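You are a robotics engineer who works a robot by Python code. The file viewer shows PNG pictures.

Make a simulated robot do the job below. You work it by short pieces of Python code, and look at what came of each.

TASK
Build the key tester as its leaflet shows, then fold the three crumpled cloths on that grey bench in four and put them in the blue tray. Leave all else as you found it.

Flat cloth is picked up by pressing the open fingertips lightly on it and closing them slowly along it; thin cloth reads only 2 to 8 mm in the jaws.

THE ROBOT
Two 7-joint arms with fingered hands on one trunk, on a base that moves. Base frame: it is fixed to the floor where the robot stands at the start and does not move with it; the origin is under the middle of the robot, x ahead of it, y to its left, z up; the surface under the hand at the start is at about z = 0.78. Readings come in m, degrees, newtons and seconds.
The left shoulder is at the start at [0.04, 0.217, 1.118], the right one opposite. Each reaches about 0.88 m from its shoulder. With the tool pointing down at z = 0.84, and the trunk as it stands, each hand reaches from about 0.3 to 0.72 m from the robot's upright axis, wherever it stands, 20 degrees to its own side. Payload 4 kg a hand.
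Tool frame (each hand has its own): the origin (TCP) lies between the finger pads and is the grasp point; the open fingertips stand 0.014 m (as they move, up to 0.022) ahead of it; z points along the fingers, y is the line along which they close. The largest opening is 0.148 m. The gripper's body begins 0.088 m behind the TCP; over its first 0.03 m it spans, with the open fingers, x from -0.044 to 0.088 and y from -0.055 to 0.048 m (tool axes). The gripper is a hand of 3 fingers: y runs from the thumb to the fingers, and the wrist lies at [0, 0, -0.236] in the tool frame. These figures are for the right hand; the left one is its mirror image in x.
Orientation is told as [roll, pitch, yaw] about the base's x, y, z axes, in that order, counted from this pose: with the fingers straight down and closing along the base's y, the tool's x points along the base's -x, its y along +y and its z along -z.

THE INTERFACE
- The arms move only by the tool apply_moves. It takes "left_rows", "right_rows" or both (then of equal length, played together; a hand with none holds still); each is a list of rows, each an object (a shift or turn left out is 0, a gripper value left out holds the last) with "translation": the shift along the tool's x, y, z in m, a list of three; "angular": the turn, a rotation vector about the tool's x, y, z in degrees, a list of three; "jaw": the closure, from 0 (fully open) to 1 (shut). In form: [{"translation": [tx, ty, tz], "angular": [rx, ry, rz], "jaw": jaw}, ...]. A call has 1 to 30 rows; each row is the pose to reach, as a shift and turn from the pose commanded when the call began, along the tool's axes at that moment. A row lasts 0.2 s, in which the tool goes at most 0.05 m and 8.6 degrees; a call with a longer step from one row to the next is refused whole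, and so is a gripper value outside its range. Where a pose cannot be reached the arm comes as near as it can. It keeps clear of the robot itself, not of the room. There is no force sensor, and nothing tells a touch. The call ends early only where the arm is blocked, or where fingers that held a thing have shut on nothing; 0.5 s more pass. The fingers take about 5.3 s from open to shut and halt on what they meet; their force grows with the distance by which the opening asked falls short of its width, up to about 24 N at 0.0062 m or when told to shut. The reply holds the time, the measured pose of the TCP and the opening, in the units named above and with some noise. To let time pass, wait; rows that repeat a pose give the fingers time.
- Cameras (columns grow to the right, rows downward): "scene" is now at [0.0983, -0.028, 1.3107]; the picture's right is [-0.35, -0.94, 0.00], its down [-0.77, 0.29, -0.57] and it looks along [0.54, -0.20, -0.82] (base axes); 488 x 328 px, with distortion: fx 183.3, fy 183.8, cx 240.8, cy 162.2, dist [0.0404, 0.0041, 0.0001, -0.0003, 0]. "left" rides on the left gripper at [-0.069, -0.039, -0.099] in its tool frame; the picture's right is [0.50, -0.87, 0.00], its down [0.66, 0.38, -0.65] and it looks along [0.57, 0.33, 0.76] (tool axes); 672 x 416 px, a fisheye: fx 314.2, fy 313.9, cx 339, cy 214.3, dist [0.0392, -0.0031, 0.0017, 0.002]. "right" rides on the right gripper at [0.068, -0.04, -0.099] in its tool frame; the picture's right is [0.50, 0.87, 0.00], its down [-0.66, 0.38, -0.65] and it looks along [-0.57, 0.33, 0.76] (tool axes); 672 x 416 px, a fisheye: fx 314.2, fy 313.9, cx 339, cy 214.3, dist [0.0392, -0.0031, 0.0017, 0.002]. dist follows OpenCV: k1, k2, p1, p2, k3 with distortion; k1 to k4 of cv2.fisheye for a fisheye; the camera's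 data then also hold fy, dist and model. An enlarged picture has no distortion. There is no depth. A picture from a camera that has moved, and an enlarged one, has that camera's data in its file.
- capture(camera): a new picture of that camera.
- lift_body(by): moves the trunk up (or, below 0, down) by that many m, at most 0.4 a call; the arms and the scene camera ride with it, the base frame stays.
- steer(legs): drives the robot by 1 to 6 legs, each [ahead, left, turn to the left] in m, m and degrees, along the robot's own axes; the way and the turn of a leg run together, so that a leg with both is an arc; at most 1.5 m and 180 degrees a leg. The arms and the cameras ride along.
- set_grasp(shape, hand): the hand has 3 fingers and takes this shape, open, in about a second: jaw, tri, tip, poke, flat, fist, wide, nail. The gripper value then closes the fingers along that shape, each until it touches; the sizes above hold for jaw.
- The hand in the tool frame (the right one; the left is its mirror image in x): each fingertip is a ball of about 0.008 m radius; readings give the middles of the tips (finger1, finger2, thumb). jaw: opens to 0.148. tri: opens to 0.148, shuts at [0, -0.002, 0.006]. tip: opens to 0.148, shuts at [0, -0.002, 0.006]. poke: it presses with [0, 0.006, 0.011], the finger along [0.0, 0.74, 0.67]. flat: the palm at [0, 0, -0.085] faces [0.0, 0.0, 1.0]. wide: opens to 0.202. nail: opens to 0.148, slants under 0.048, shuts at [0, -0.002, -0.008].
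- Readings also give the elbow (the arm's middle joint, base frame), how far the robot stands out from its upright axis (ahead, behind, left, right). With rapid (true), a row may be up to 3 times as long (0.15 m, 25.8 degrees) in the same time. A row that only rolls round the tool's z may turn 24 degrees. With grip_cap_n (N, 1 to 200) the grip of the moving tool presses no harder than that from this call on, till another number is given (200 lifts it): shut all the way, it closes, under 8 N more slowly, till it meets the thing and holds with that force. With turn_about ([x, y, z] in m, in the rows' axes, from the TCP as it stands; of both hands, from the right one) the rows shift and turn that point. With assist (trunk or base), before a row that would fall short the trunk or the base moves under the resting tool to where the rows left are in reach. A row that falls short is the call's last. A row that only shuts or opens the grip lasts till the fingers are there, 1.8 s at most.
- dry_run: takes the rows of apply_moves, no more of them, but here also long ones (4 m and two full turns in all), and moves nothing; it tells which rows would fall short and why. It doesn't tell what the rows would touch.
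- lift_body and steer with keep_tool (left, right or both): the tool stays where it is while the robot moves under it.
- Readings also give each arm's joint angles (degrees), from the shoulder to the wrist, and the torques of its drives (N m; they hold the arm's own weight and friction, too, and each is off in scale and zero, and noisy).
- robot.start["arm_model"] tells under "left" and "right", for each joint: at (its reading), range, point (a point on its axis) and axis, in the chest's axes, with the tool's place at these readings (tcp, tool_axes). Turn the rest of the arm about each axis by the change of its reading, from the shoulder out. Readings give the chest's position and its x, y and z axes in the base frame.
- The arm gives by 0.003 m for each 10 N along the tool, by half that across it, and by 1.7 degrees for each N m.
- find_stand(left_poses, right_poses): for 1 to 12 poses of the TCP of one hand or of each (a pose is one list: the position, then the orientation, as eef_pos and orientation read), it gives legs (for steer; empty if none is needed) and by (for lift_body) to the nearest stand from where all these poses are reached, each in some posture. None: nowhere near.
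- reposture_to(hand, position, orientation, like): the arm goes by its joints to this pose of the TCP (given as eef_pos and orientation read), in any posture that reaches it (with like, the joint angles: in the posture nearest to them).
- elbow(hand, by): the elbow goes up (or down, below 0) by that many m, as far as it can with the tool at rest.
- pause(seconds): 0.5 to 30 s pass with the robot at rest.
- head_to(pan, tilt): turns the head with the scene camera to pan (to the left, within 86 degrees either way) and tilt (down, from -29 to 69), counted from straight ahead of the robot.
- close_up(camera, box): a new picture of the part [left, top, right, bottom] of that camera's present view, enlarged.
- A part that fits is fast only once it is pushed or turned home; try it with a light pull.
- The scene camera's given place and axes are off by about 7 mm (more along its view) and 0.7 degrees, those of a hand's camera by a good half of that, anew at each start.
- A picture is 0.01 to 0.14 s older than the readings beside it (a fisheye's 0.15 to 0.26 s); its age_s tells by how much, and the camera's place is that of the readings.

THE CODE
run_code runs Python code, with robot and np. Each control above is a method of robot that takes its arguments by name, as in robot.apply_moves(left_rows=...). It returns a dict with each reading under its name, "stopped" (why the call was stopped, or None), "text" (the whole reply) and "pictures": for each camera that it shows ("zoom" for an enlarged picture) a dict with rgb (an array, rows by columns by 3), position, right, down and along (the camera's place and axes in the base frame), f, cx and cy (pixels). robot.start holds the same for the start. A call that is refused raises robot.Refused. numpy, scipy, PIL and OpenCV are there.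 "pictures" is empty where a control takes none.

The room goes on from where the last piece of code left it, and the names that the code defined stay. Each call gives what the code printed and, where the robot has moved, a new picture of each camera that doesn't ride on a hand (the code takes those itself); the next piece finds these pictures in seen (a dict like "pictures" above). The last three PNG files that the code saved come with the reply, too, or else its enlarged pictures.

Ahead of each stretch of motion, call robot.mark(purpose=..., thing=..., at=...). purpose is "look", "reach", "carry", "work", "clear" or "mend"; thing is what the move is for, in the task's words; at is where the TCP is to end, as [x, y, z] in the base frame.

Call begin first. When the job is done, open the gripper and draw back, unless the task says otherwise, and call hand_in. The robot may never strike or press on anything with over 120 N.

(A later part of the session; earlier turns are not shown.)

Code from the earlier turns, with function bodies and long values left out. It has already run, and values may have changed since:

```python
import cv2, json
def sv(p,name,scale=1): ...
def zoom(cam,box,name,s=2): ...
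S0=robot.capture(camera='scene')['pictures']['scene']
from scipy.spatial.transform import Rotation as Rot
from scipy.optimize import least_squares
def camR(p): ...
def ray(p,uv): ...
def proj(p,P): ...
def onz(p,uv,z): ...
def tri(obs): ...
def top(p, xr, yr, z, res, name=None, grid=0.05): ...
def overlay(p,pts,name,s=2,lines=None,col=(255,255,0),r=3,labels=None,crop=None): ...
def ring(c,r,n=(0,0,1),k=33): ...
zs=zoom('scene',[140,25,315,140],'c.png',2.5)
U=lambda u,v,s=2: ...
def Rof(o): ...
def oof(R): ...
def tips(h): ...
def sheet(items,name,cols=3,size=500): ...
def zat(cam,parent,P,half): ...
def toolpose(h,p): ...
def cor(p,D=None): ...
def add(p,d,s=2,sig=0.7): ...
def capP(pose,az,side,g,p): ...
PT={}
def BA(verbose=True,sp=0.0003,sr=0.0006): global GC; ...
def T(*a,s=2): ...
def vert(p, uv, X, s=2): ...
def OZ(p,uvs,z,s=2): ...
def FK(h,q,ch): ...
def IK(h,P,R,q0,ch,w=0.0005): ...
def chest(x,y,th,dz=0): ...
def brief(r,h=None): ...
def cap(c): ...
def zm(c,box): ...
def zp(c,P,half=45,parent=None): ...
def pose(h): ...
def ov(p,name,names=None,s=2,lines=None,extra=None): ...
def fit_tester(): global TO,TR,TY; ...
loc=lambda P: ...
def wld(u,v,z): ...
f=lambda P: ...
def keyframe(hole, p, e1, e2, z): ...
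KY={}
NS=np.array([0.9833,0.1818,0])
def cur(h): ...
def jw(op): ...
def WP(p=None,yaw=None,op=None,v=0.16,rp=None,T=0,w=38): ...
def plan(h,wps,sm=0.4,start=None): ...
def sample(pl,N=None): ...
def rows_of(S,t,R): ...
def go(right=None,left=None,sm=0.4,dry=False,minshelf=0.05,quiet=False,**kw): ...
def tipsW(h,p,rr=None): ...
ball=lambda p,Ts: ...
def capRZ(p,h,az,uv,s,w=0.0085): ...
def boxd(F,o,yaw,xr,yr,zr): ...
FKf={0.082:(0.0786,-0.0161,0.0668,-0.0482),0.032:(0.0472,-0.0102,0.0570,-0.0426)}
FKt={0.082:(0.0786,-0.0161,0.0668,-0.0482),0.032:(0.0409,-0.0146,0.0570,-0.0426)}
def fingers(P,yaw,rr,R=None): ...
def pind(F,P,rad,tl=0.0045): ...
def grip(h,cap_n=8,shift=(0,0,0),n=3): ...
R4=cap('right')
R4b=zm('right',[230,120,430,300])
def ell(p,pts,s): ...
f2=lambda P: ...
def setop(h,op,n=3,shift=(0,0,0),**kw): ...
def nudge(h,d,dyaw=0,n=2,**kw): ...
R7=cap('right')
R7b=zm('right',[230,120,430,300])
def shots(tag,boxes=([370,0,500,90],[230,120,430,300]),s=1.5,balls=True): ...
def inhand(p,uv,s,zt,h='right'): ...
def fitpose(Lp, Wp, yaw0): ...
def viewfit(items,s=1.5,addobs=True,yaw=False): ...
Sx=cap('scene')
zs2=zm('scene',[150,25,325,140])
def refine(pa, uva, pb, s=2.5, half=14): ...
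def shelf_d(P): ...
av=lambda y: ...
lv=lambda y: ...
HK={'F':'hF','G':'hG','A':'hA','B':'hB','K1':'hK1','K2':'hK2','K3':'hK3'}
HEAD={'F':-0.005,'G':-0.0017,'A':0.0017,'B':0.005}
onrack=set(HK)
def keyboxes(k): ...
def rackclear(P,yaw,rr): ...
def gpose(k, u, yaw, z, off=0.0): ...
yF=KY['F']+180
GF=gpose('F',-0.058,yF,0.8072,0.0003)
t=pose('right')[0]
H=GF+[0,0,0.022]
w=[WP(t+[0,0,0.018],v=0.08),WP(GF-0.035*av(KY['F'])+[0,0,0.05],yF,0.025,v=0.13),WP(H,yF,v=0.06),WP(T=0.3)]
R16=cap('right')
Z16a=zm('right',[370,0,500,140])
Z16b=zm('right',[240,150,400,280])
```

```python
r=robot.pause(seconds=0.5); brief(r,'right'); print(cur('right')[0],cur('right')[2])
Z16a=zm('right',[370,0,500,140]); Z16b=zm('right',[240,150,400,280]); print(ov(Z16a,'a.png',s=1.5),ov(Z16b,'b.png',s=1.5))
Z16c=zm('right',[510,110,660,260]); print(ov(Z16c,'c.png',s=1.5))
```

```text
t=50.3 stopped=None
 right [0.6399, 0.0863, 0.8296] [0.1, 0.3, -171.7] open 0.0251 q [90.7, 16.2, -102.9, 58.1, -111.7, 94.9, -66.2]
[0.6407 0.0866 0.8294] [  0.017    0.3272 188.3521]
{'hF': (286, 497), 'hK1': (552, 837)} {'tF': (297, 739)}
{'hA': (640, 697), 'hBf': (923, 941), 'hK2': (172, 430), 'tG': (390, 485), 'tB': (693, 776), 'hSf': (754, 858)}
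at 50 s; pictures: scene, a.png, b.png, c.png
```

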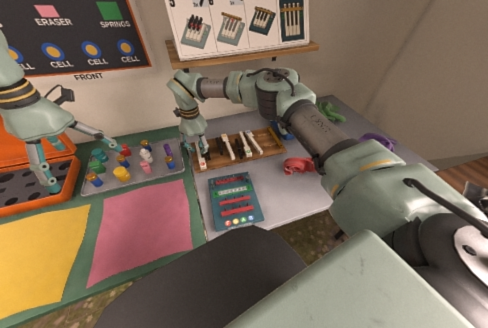

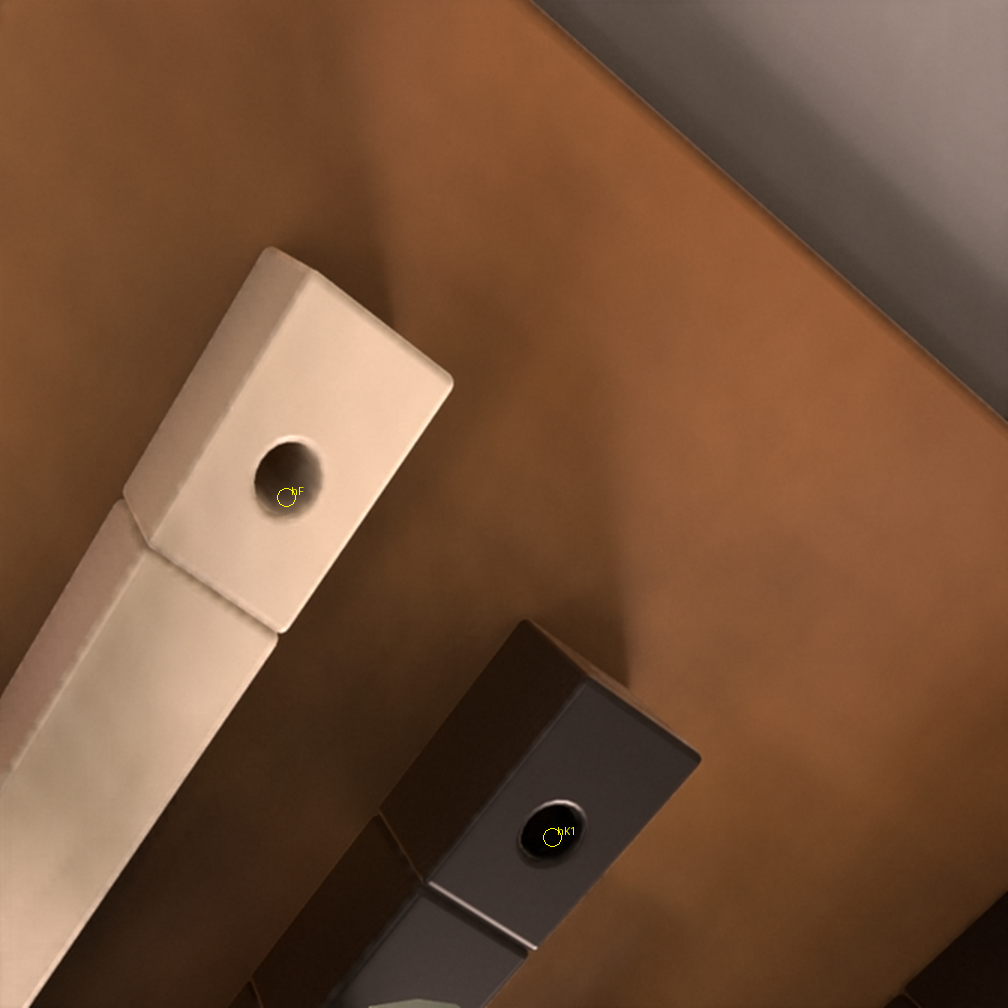

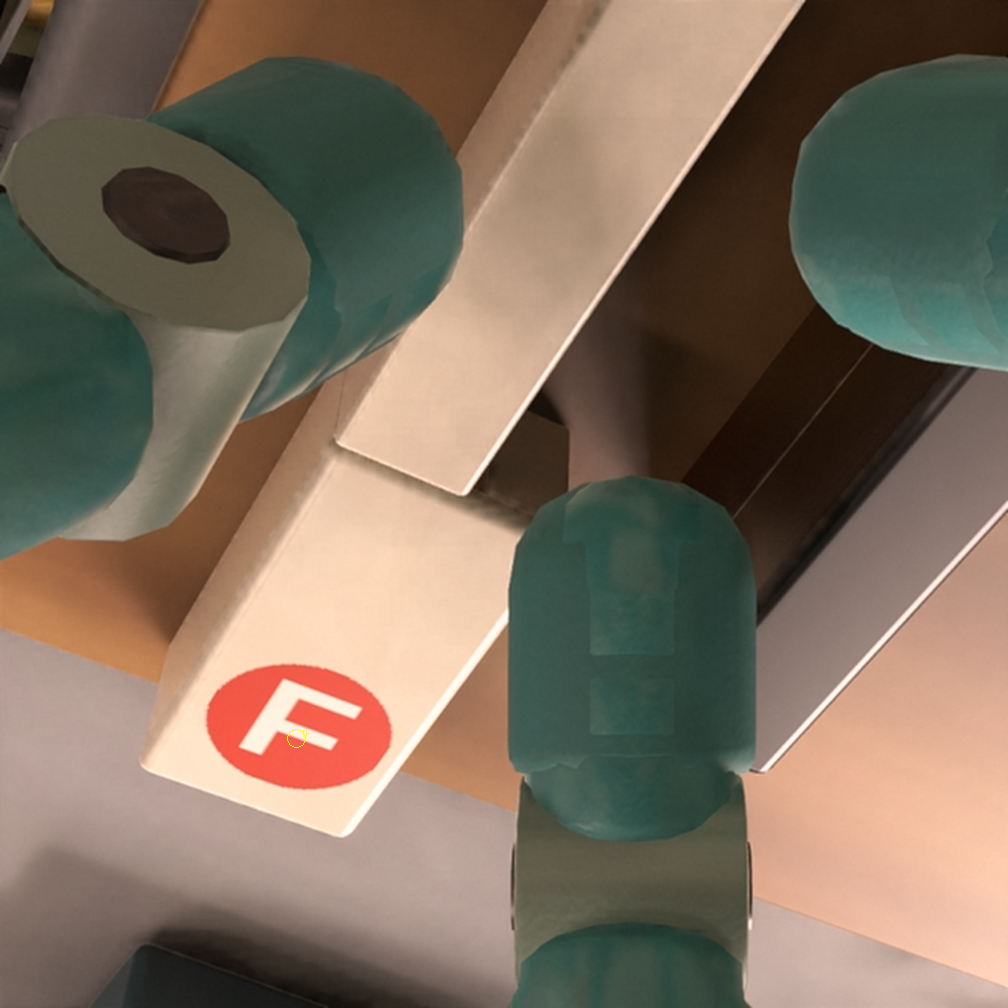

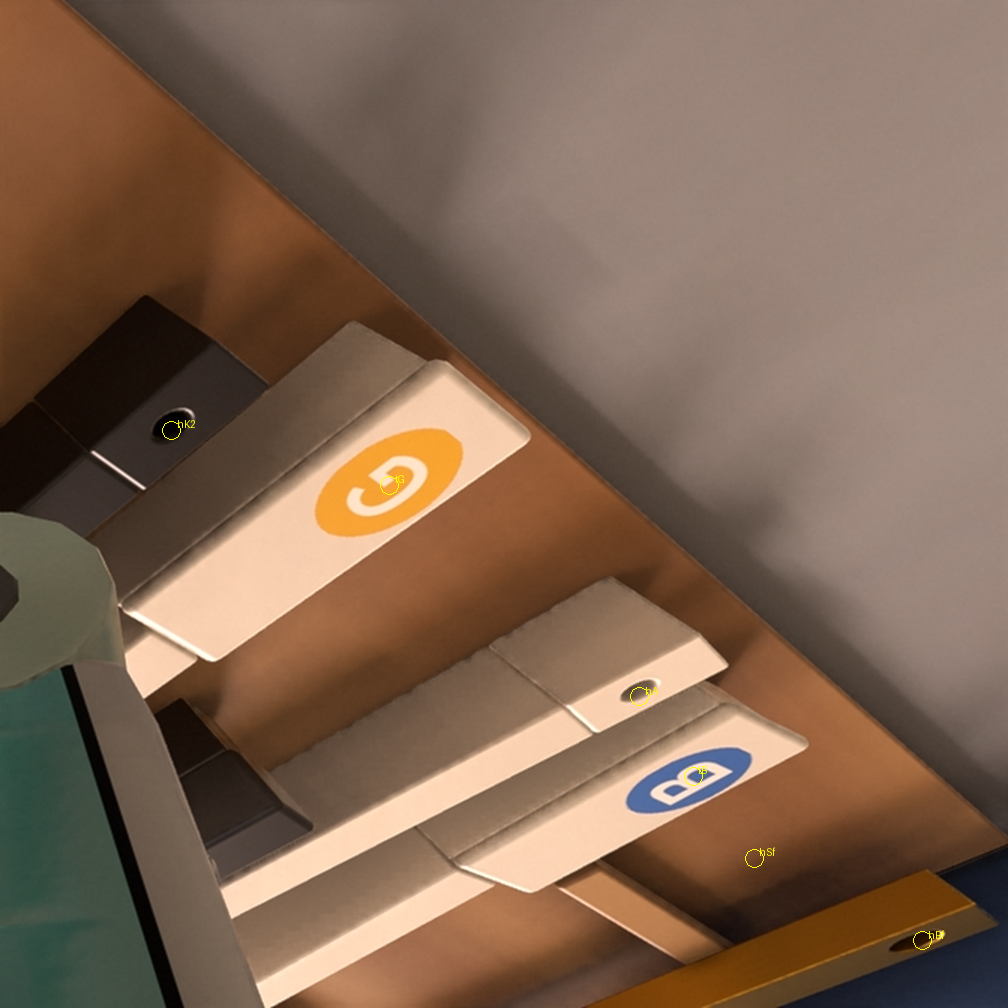

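```python
add(Z16a,dict(hF=(288,478),hK1=(552,833)),s=1.5,sig=1.5); add(Z16b,dict(tF=(299,725)),s=1.5,sig=1.5); add(Z16c,dict(hK2=(173,427),tG=(389,482),hA=(640,692),tB=(689,780),hBf=(916,941)),s=1.5,sig=1.2)
sd=BA(); fit_tester(); print([(k,PT[k]) for k in('hF','tF','hK1','hK2','tG','hA')])
zF=0.805
hF_=OZ(Z16a,[(288,478)],zF,1.5)[0]; e=OZ(Z16b,[(337,441),(465,494)],zF,1.5); print(hF_,e,np.linalg.norm(e[0]-e[1]))
dd=hF_-e.mean(0); KY['F']=np.degrees(np.arctan2(dd[1],dd[0])); print(KY['F'],np.linalg.norm(dd)); PT['hF']=hF_
yF=KY['F']+180
w=[WP(gpose('F',-0.058,yF,0.813,-0.0008),yF,v=0.04),WP(gpose('F',-0.058,yF,0.8105,-0.0035),v=0.015),WP(gpose('F',-0.058,yF,0.807,-0.0055),v=0.015)]
go(right=w,sm=0.2)
r=setop('right',0.012,n=4,grip_cap_n=4)
R17=shots('Z17',boxes=([370,0,500,140],[240,150,400,280]),balls=False)
```

```text
scene [-7.7  4.5 -4.4] [ 0.29 -0.44 -0.45] +- [1.  2.  2.2] [0.07 0.08 0.05]
left [-2.4  1.  -3.1] [-0.14  0.04  0.33] +- [0.2 1.9 2.1] [0.09 0.07 0.06]
right [0.2 0.2 5.2] [-0.02  0.06 -0.01] +- [0.2 1.8 2.1] [0.06 0.05 0.04]
caps [ 0.0782 -0.016   0.0085  0.0665 -0.048   0.0093] rms 0.4809045012011886
[('right', 'hA', array([-2.9,  0.1]))]
view shifts mm [0.1  0.18 0.17 0.16 0.27 0.65 0.17 0.09 0.11 0.36]
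[('hF', array([0.6975, 0.098 , 0.8046])), ('tF', array([0.5774, 0.0751, 0.8048])), ('hK1', array([0.6935, 0.0639, 0.8045])), ('hK2', array([0.7127, 0.012 , 0.8047])), ('tG', array([ 0.7271, -0.0195,  0.8049])), ('hA', array([ 0.7372, -0.0957,  0.8047]))]
[0.6977 0.0983 0.805 ] [[0.609  0.091  0.805 ]
 [0.6108 0.0796 0.805 ]] 0.011502372547698583
8.42726898867905 0.0887636207323401
right rows 6 shelf 0.055
t=52.3 stopped=None
 right [0.6388, 0.0905, 0.8071] [0.0, -0.3, -171.2] open 0.0251 q [88.4, 15.0, -102.9, 55.7, -111.6, 93.3, -66.9]
right joints allow a turn about the tool's z of: [260.0, -100.0]
right err mm [-0.5 -0.2  0. ] deg [-0.12 -0.21  0.42] tips [[0.0174, 0.0109, 0.0064], [-0.0182, 0.0115, 0.0059], [-0.0007, -0.0205, 0.0058]]
t=53.7 stopped=None
 right [0.639, 0.0896, 0.8066] [0.0, -0.3, -171.2] open 0.0153 q [88.3, 15.1, -102.9, 55.8, -111.6, 93.2, -66.9]
right joints allow a turn about the tool's z of: [260.0, -100.0]
tips [[0.0112, 0.0073, 0.0048], [-0.0114, 0.0085, 0.0052], [0.0, -0.017, 0.0053]] tq [20.35, 0.62, 5.14, 1.16, -0.02, 0.04, -0.07] pose [0.6398 0.0899 0.8065]
at 54 s; pictures: scene, a.png, b.png
```

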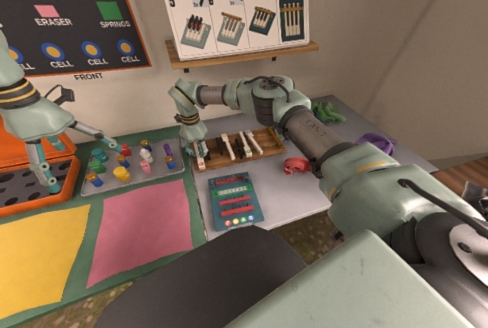

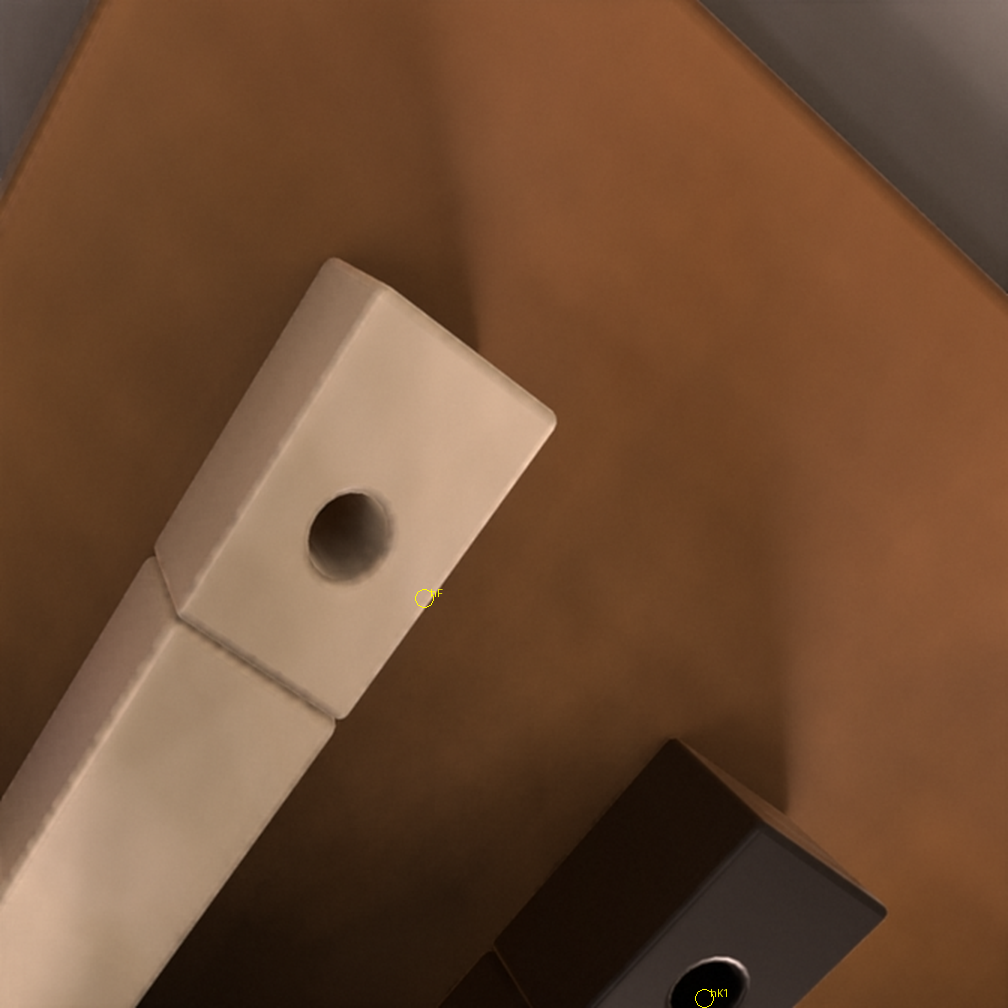

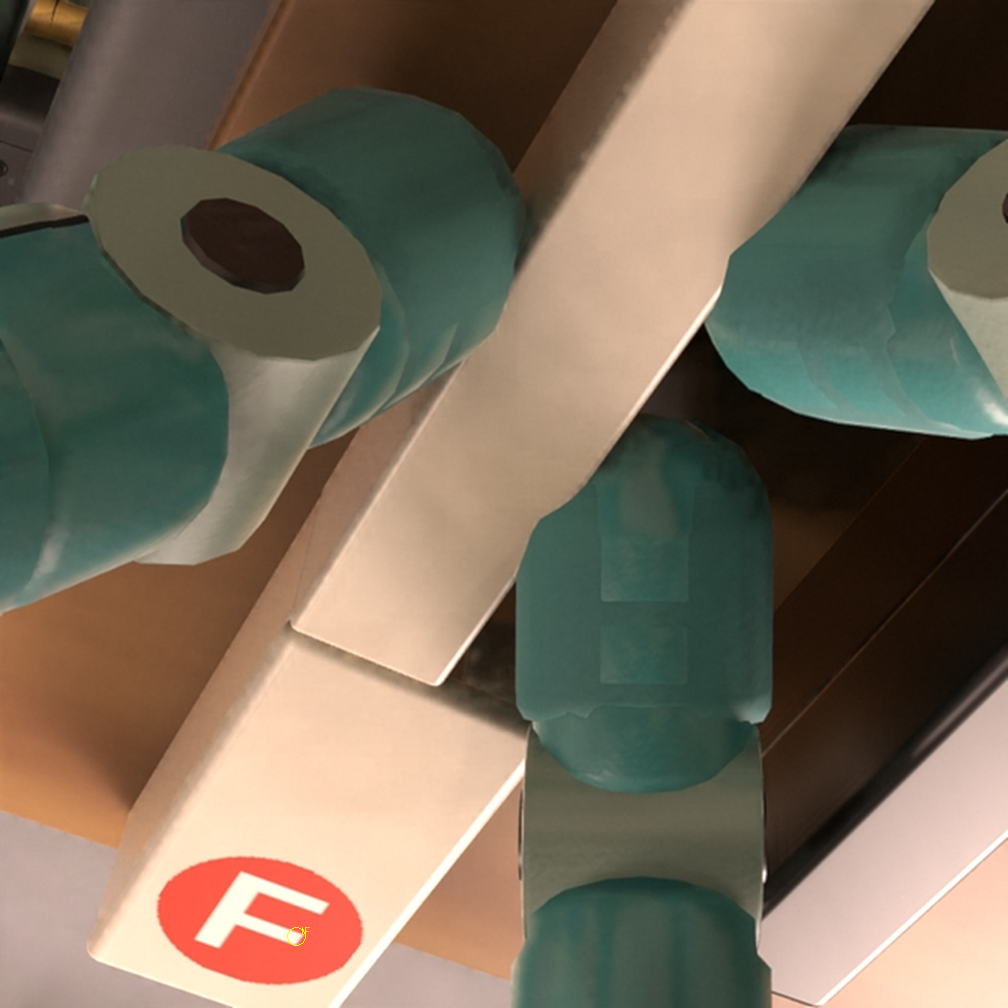

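```python
t,R=pose('right'); zt0=t[2]-0.8047
h0=inhand(Z17[0],(350,535),1.5,zt0); l0=inhand(Z17[1],(260,920),1.5,zt0); print(h0,l0,np.linalg.norm(h0-l0))
robot.mark(purpose='carry',thing='key F',at=wld(-0.058,0.036,0.828).tolist())
go(right=[WP(t+[0,0,0.018],v=0.04),WP(t-0.015*av(KY['F'])+[0,0,0.03],v=0.06)],sm=0.3)
robot.pause(seconds=0.5)
R18=shots('Z18',boxes=([370,0,500,140],[240,150,400,280]),balls=False)
```

```text
[ 0.0588 -0.005   0.0018] [-0.0632  0.0015  0.0018] 0.12216303497404507
right rows 6 shelf 0.056
t=55.4 stopped=None
 right [0.6244, 0.0873, 0.837] [0.0, -0.2, -171.2] open 0.0159 q [91.8, 17.7, -102.8, 63.3, -111.7, 95.4, -63.2]
right joints allow a turn about the tool's z of: [250.0, -110.0]
right err mm [ 0.1 -0.2  0.2] deg [-0.    0.06 -0.03] tips [[0.0123, 0.0071, 0.0052], [-0.0114, 0.0085, 0.0052], [0.0, -0.017, 0.0053]]
at 56 s; pictures: scene, a.png, b.png
```

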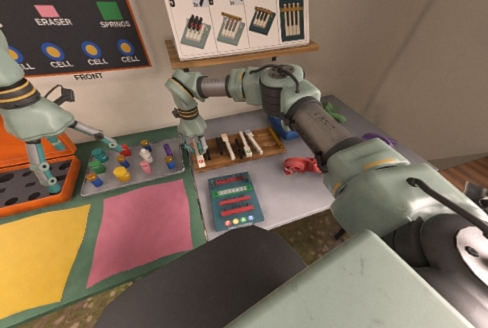

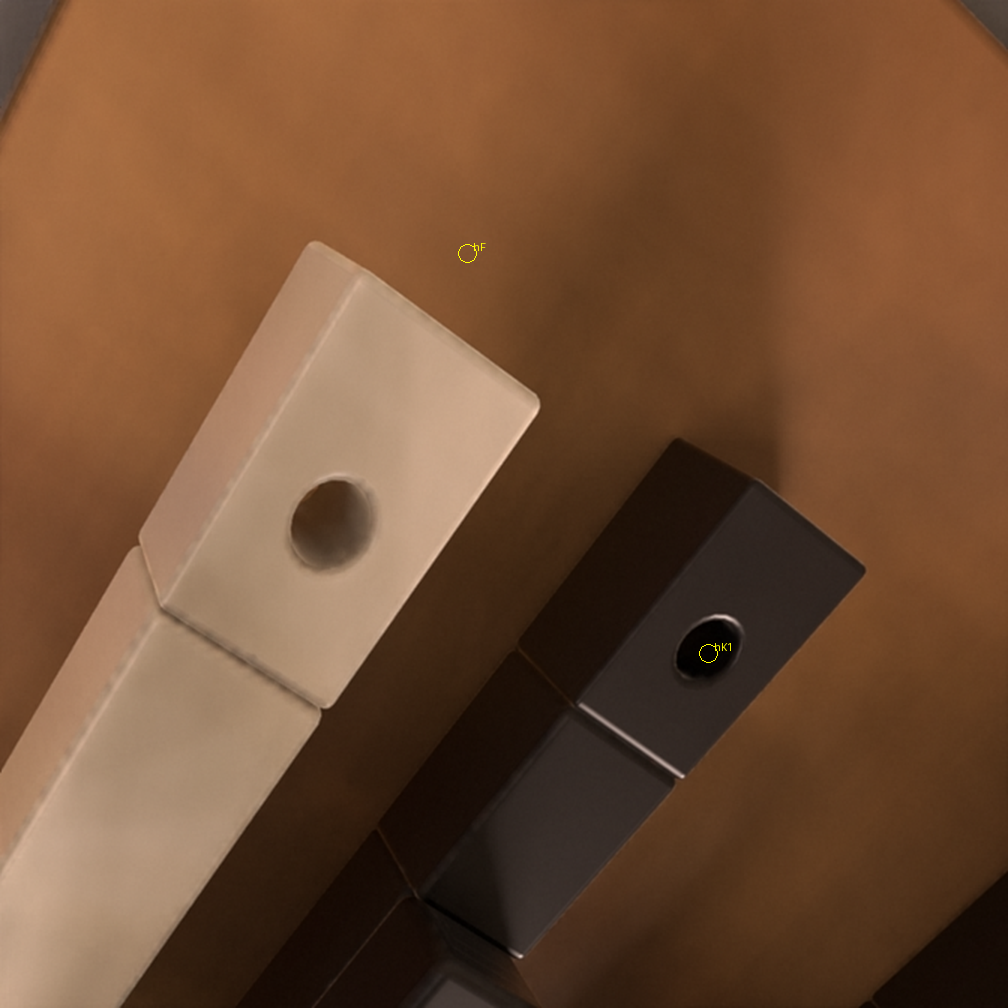

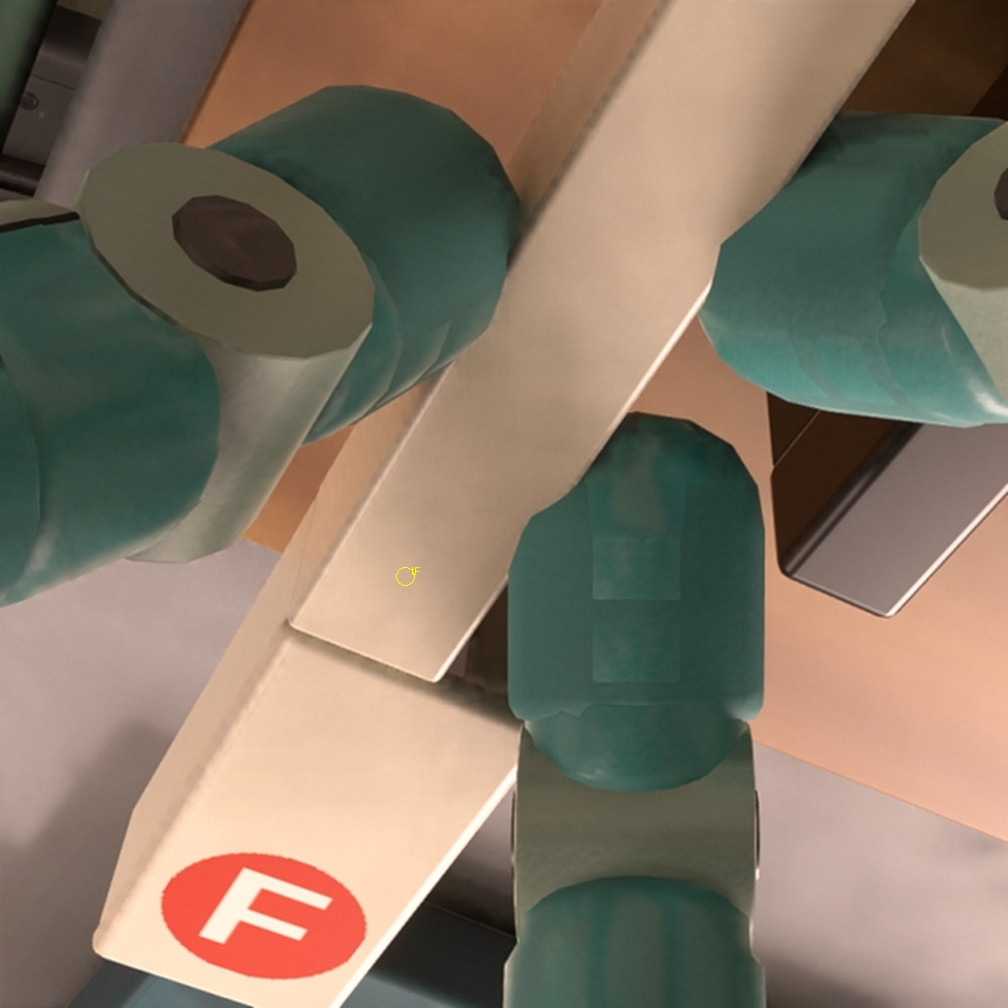

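```python
VS={'F':0.0402,'G':0.0134,'A':-0.0134,'B':-0.0402,'K1':0.0268,'K2':0,'K3':-0.0268}
def place_pose(k,hole_t,axis_pt_t,yaw0,d=np.zeros(3)):
    # hole_t, axis_pt_t: tool-frame hole and a point on the key's axis toward its front
    R=Rof([0,0,yaw0]); a=(R@(hole_t-axis_pt_t))[:2]; dy=(TY-np.degrees(np.arctan2(a[1],a[0]))+180)%360-180
    R=Rof([0,0,yaw0+dy]); return wld(0,VS[k],0)+d-R@hole_t*[1,1,0],yaw0+dy
h1=inhand(Z18[0],(333,525),1.5,zt0); j1=(inhand(Z18[1],(291,623),1.5,zt0)+inhand(Z18[1],(435,682),1.5,zt0))/2; print(h1,j1,np.linalg.norm(h1-j1))
P,yw=place_pose('F',h1,j1,185); P[2]=0.8275+0.016+0.0045+zt0; print(P,yw)
t=pose('right')[0]
go(right=[WP(t-0.04*av(8)+[0,0,0.036],v=0.1),WP(np.r_[P[:2],0.874],yw,v=0.14),WP(P,yw,v=0.04)])
robot.pause(seconds=0.5)
R19=shots('Z19',boxes=([370,0,530,170],[240,130,440,300]),balls=False)
L19=zp('left',[wld(0.01,0.04,0.85),wld(-0.135,0.04,0.85),wld(-0.135,0.04,0.80),wld(0,0.04,0.8)],8); print(ov(L19,'c.png',s=2))
for z in Z19: print(ov(z,'/tmp/w/x.jpg',s=1.5))
```

```text
[ 0.0587 -0.0062  0.0018] [-0.0301 -0.0043  0.0018] 0.08882855276668891
[0.428  0.0124 0.8498] 183.6619633415587
right rows 14 shelf 0.061
t=59.0 stopped=None
 right [0.4264, 0.0126, 0.8505] [0.1, 0.0, -176.5] open 0.0159 q [92.3, 35.3, -98.9, 122.1, -123.3, 99.4, -17.6]
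right joints allow a turn about the tool's z of: [220.0, -160.0]
right err mm [-0.6  0.5  0.4] deg [ 0.02  0.09 -0.17] tips [[0.0123, 0.0071, 0.0052], [-0.0114, 0.0085, 0.0052], [0.0, -0.017, 0.0053]]
{'b3': (985, 1082), 'lB': (835, 1241), 'r1': (943, 897), 'r2': (998, 882), 'r3': (1054, 866), 'r4': (1112, 851), 'r5': (1170, 835), 'r6': (1231, 818), 'r7': (1292, 800), 'sL': (751, 1058), 'sR': (1140, 959), 'tF': (889, 484), 'w4': (949, 1163), 'b1': (811, 1123), 'b2': (896, 1103), 'pL': (881, 987), 'w1': (741, 1210), 'w2': (808, 1195), 'w3': (878, 1179)}
{'r1': (214, 412), 'r2': (344, 500), 'r3': (464, 582), 'r4': (576, 660), 'r5': (679, 731), 'r6': (776, 799), 'r7': (867, 860)}
{'b3': (903, 530), 'lB': (617, 784), 'w4': (796, 716), 'b1': (500, 348), 'b2': (711, 443), 'w1': (302, 526), 'w2': (480, 594), 'w3': (645, 657)}
at 60 s; pictures: scene, a.png, b.png, c.png
```

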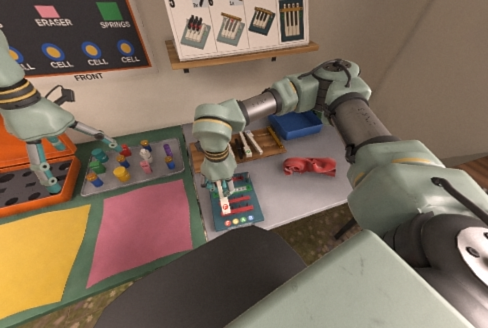

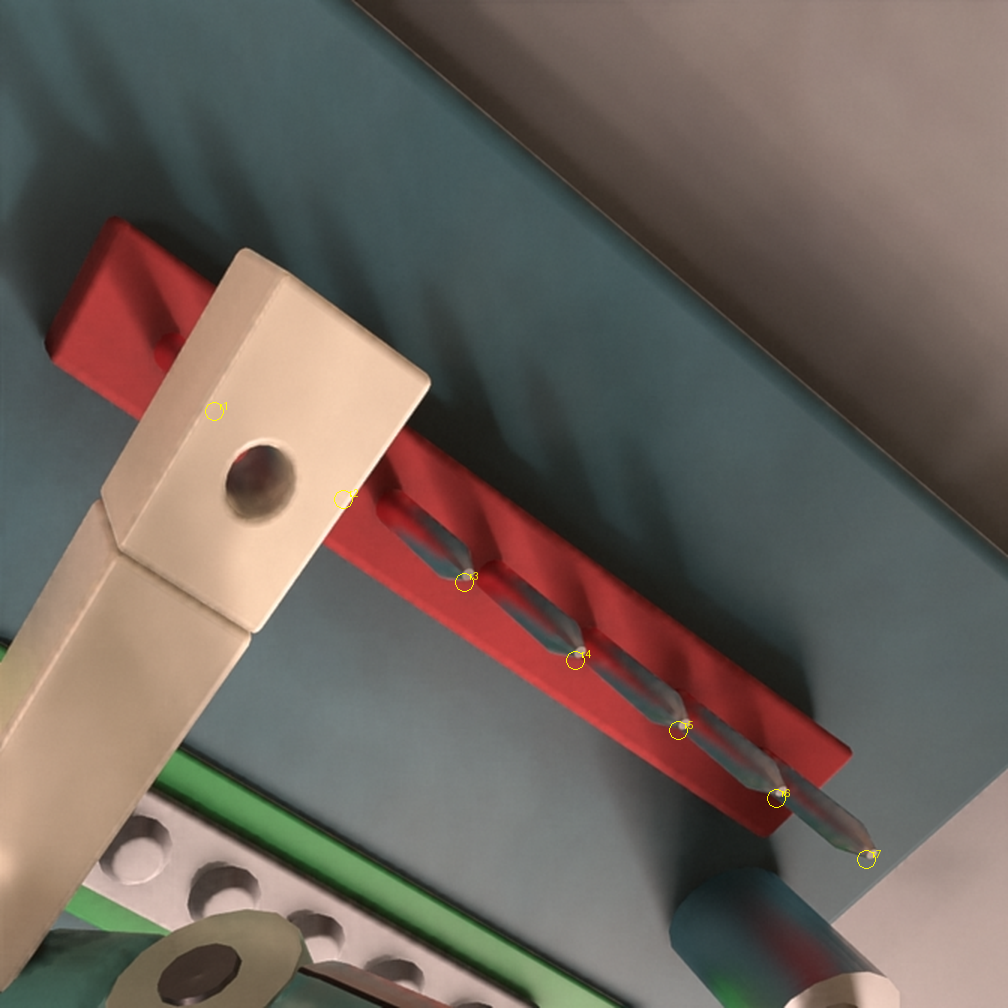

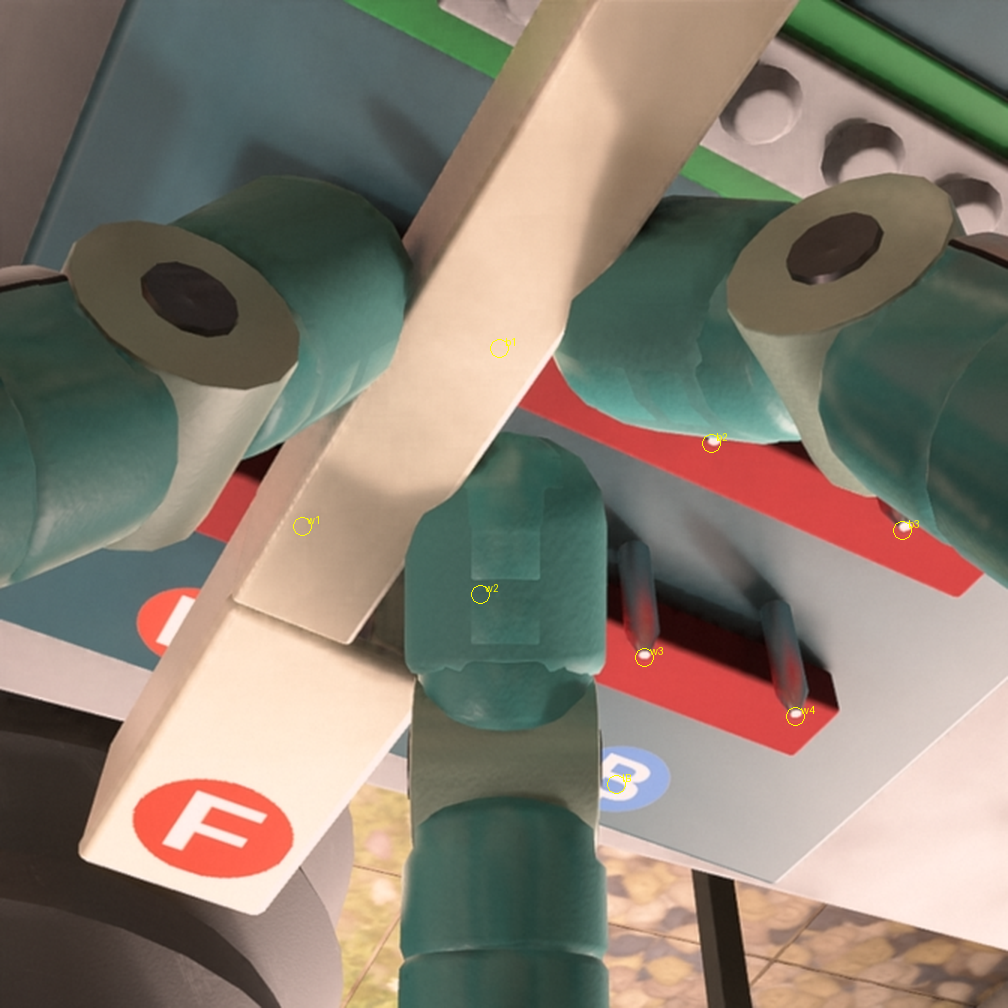

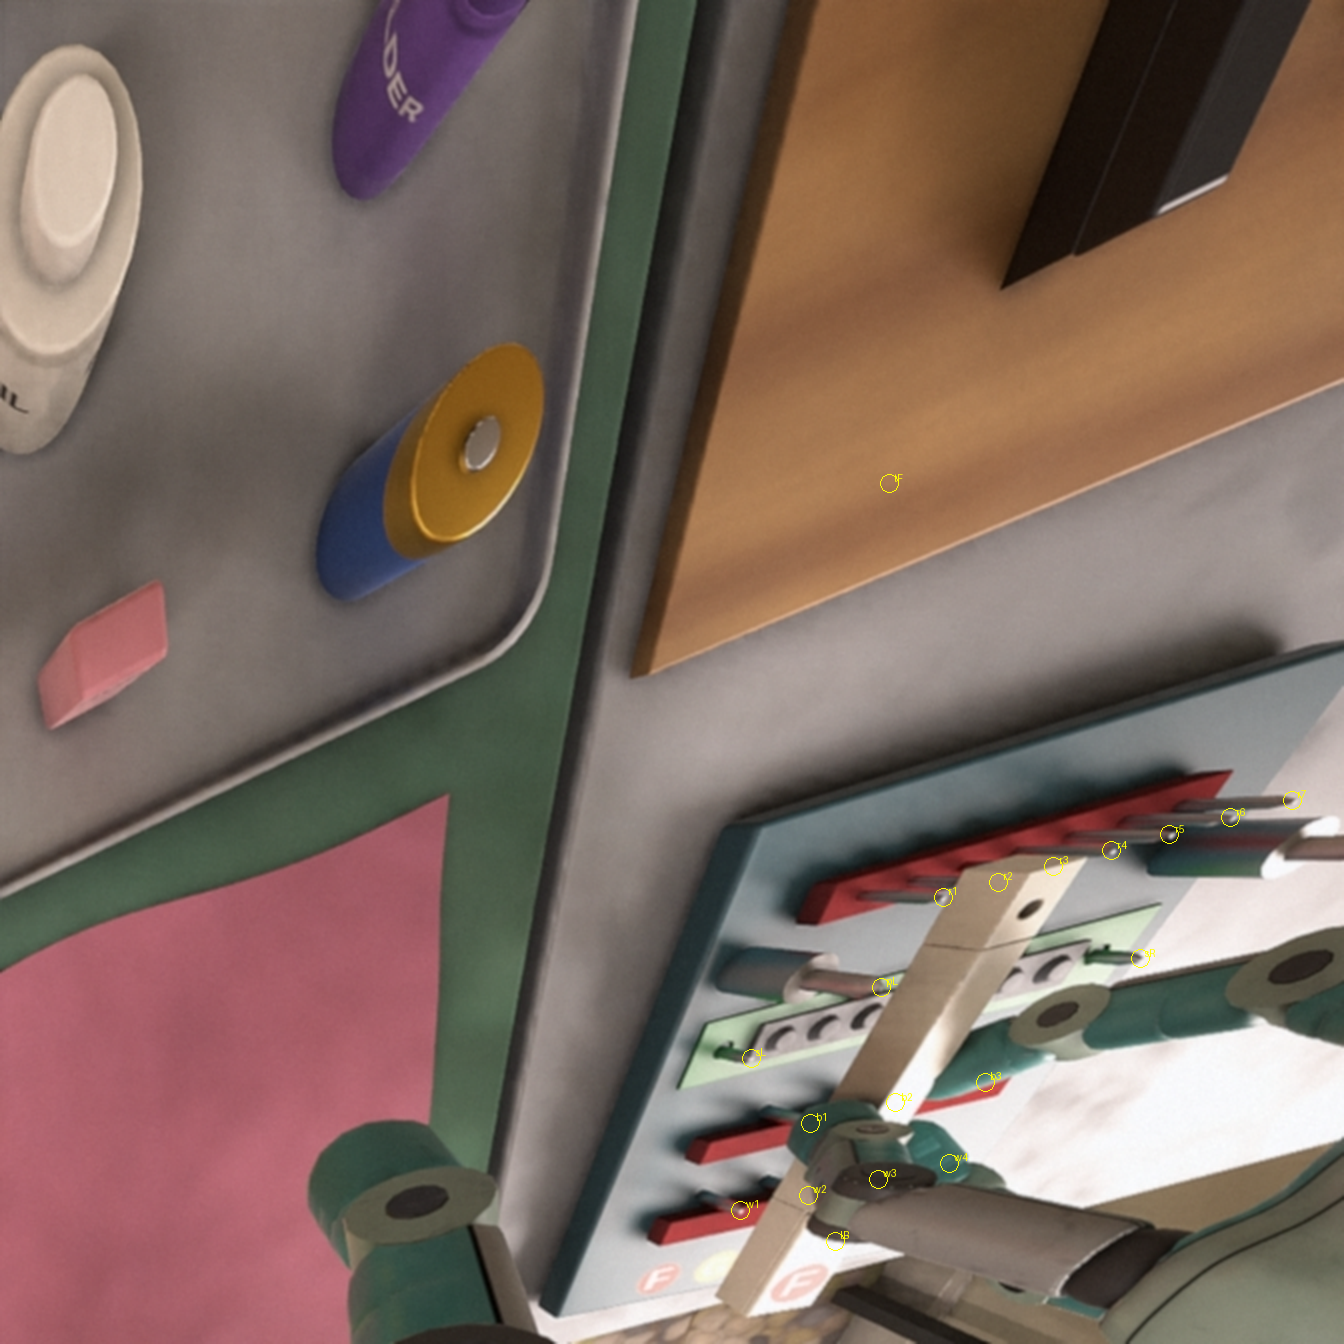

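```python
d=viewfit([(Z19[0],dict(r3=(468,574),r4=(580,653),r5=(684,725),r6=(780,794),r7=(872,854))),(Z19[1],dict(b2=(713,440),b3=(905,526),w3=(645,654),w4=(796,713)))])
# model of the key from the picture on the rack
q={'hole':OZ(Z17[0],[(350,535)],0.8047,1.5)[0]}
for k,uv in dict(rr=(557,421),rl=(385,289),sl=(180,619),sr=(337,719)).items(): q[k]=OZ(Z17[0],[uv],0.8047,1.5)[0]
for k,uv in dict(jl=(293,626),jr=(438,686),lab=(260,920),fl=(90,953)).items(): q[k]=OZ(Z17[1],[uv],0.8047,1.5)[0]
ax_=q['hole']-(q['jl']+q['jr'])/2; yy=np.degrees(np.arctan2(ax_[1],ax_[0])); Rk=Rot.from_euler('z',yy,degrees=True).as_matrix()
MF={k:(v-q['hole'])@Rk for k,v in q.items()}
MF['rlb']=MF['rl']+[0,0,vert(Z17[0],(333,258),q['rl'],1.5)-0.8047]; MF['slb']=MF['sl']+[0,0,vert(Z17[0],(154,554),q['sl'],1.5)-0.8047]
print({k:np.round(v*1e3,1).tolist() for k,v in MF.items()})
def keyfit(M,items,x0,d,pri=(2,2)):
    # pose in tester frame: hole top (u,v,z), roll, pitch, yaw; d: this view's offset for the right camera
    def world(x,m): return wld(*(x[:3]+Rot.from_euler('xyz',x[3:],degrees=True).apply(m)))
    def f(x):
        o=[]
        for p,s,sig,ob in items:
            q=cor(p)
            for k,uv in ob.items(): o.append((proj(q,world(x,M[k])+(d if p['cam']=='right' else 0))[0]-U(uv[0],uv[1],s))/sig)
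        return np.r_[np.concatenate(o),x[3]/pri[0],x[4]/pri[1],(x[2]-x0[2])/0.002]
    r=least_squares(f,np.array(x0,float),x_scale=[1e-3]*3+[1]*3,loss='soft_l1'); x=r.x; sd=np.sqrt(np.diag(np.linalg.inv(r.jac.T@r.jac)))
    print('hole uvz mm',np.round(x[:3]*1e3,1),'rpy',np.round(x[3:],2),'sd',np.round(sd[:3]*1e3,2),np.round(sd[3:],2),'maxres',np.round(np.abs(r.fun).max(),1))
    return x,(lambda m:loc(world(x,np.array(m,float))))
itR=[(Z19[0],1.5,1.2,dict(hole=(261,479),rr=(432,382),rl=(286,274),sl=(121,549),sr=(254,632),rlb=(246,248),slb=(101,497))),(Z19[1],1.5,1.2,dict(jl=(235,597),jr=(349,644),lab=(213,829),fl=(80,855)))]
x,kp=keyfit(MF,itR,[0,0.04,0.848,0,0,0],d)
x,kp=keyfit(MF,itR+[(L19,2,0.8,dict(hole=(1030,909),lab=(800,1283)))],[0,0.04,0.848,0,0,0],d)
print('hole bottom',kp([0,0,-0.016])*1e3,'slot',kp([-0.107,HEAD['F'],-0.016])*1e3,loc(PT['r1'])*1e3,loc(PT['w1'])*1e3)
```

```text
view offset mm [0.59 0.32 0.14] rms mm 0.08
{'hole': [0.0, 0.0, 0.0], 'rr': [9.6, -6.0, 0.0], 'rl': [9.6, 5.8, 0.0], 'sl': [-8.1, 5.6, 0.0], 'sr': [-8.1, -5.7, 0.0], 'jl': [-89.0, 5.9, 0.0], 'jr': [-89.5, -5.9, 0.0], 'lab': [-122.4, -5.2, 0.0], 'fl': [-133.8, 5.7, 0.0], 'rlb': [9.6, 5.8, -13.1], 'slb': [-8.1, 5.6, -14.0]}
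hole uvz mm [ -1.1  40.4 848.8] rpy [-0.28 -0.56  0.15] sd [0.05 0.12 0.37] [0.49 0.19 0.08] maxres 0.8
hole uvz mm [ -1.1  40.5 848.8] rpy [-0.33 -0.58  0.17] sd [0.05 0.11 0.3 ] [0.49 0.16 0.07] maxres 1.7
hole bottom [ -0.919   40.3771 832.8156] slot [-107.8987   35.0618  831.7674] [ -0.0032  40.0682 827.045 ] [-106.8171   35.4048  815.3195]
at 60 s; pictures: none, as the robot has not moved
```

```python
def intool(kp,m,d):
    t,R=pose('right'); return (wld(*kp(m))+d-t)@R
def target(k,hb,ax,d,zb):
    # tool pose (present tilt kept) that puts the hole's bottom on the pin's axis at height zb, key in line
    t,R,o=cur('right'); a=(R@(hb-ax))[:2]; dy=(TY-np.degrees(np.arctan2(a[1],a[0]))+180)%360-180
    R2=Rot.from_euler('z',dy,degrees=True).as_matrix()@R
    return wld(0,VS[k],zb)+d-R2@hb,o[2]+dy,o[:2]
def lower(k,hb,ax,d,zbs,v=0.02):
    for i,zb in enumerate(zbs):
        P,yw,rp=target(k,hb,ax,d,zb); t=pose('right')[0]
        w=[WP(np.r_[P[:2],max(P[2],t[2]-0.002)],yw,rp=rp,v=v),WP(P,v=v)]
        go(right=w,sm=0.2,quiet=True)
        t,R=pose('right'); print('  hole bottom now',np.round((loc(t+R@hb-d)-[0,VS[k],0])*1e3,1),'axis pt',np.round((loc(t+R@ax-d)-[0,VS[k],0])*1e3,1))
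hb=intool(kp,[0,0,-0.016],d); axp=intool(kp,[-0.107,0,-0.016],d)
lower('F',hb,axp,d,[0.8285])
```

```text
t=60.4 stopped=None
 right [0.4274, 0.0124, 0.8459] [0.1, 0.0, -176.5] open 0.0159 q [91.8, 35.4, -99.2, 121.9, -123.8, 99.0, -17.7]
right joints allow a turn about the tool's z of: [220.0, -160.0]
right err mm [ 0.  -0.1 -0.1] deg [-0.01  0.01  0.18] tips [[0.0123, 0.0071, 0.0052], [-0.0114, 0.0085, 0.0052], [0.0, -0.017, 0.0053]]
  hole bottom now [  0.    0.1 828.4] axis pt [-107.    -0.2  827.3]
at 60 s; pictures: scene
```

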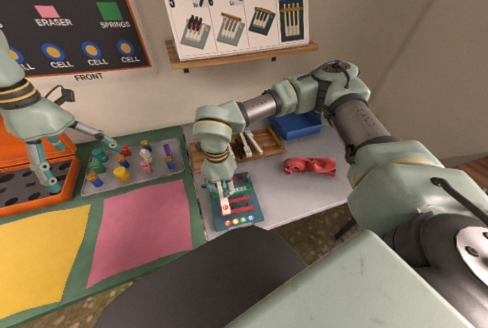

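```python
lower('F',hb,axp,d,[0.812])
robot.pause(seconds=0.5)
R20=shots('Z20',boxes=([370,0,530,170],[240,130,440,300]),balls=False)
L20=zm('left',[615,60,672,170]); ov(L20,'c.png',s=1.5)
```

```text
t=62.5 stopped=None
 right [0.4283, 0.0127, 0.8291] [0.1, 0.0, -177.0] open 0.0159 q [89.9, 35.2, -100.1, 121.2, -125.5, 97.7, -16.8]
right joints allow a turn about the tool's z of: [220.0, -170.0]
right err mm [ 1.   0.3 -0.3] deg [ 0.01 -0.06 -0.32] tips [[0.0123, 0.0071, 0.0052], [-0.0114, 0.0085, 0.0052], [0.0, -0.017, 0.0053]]
  hole bottom now [  1.   -0.1 811.6] axis pt [-106.     0.5  810.6]
at 63 s; pictures: scene, a.png, b.png, c.png
```

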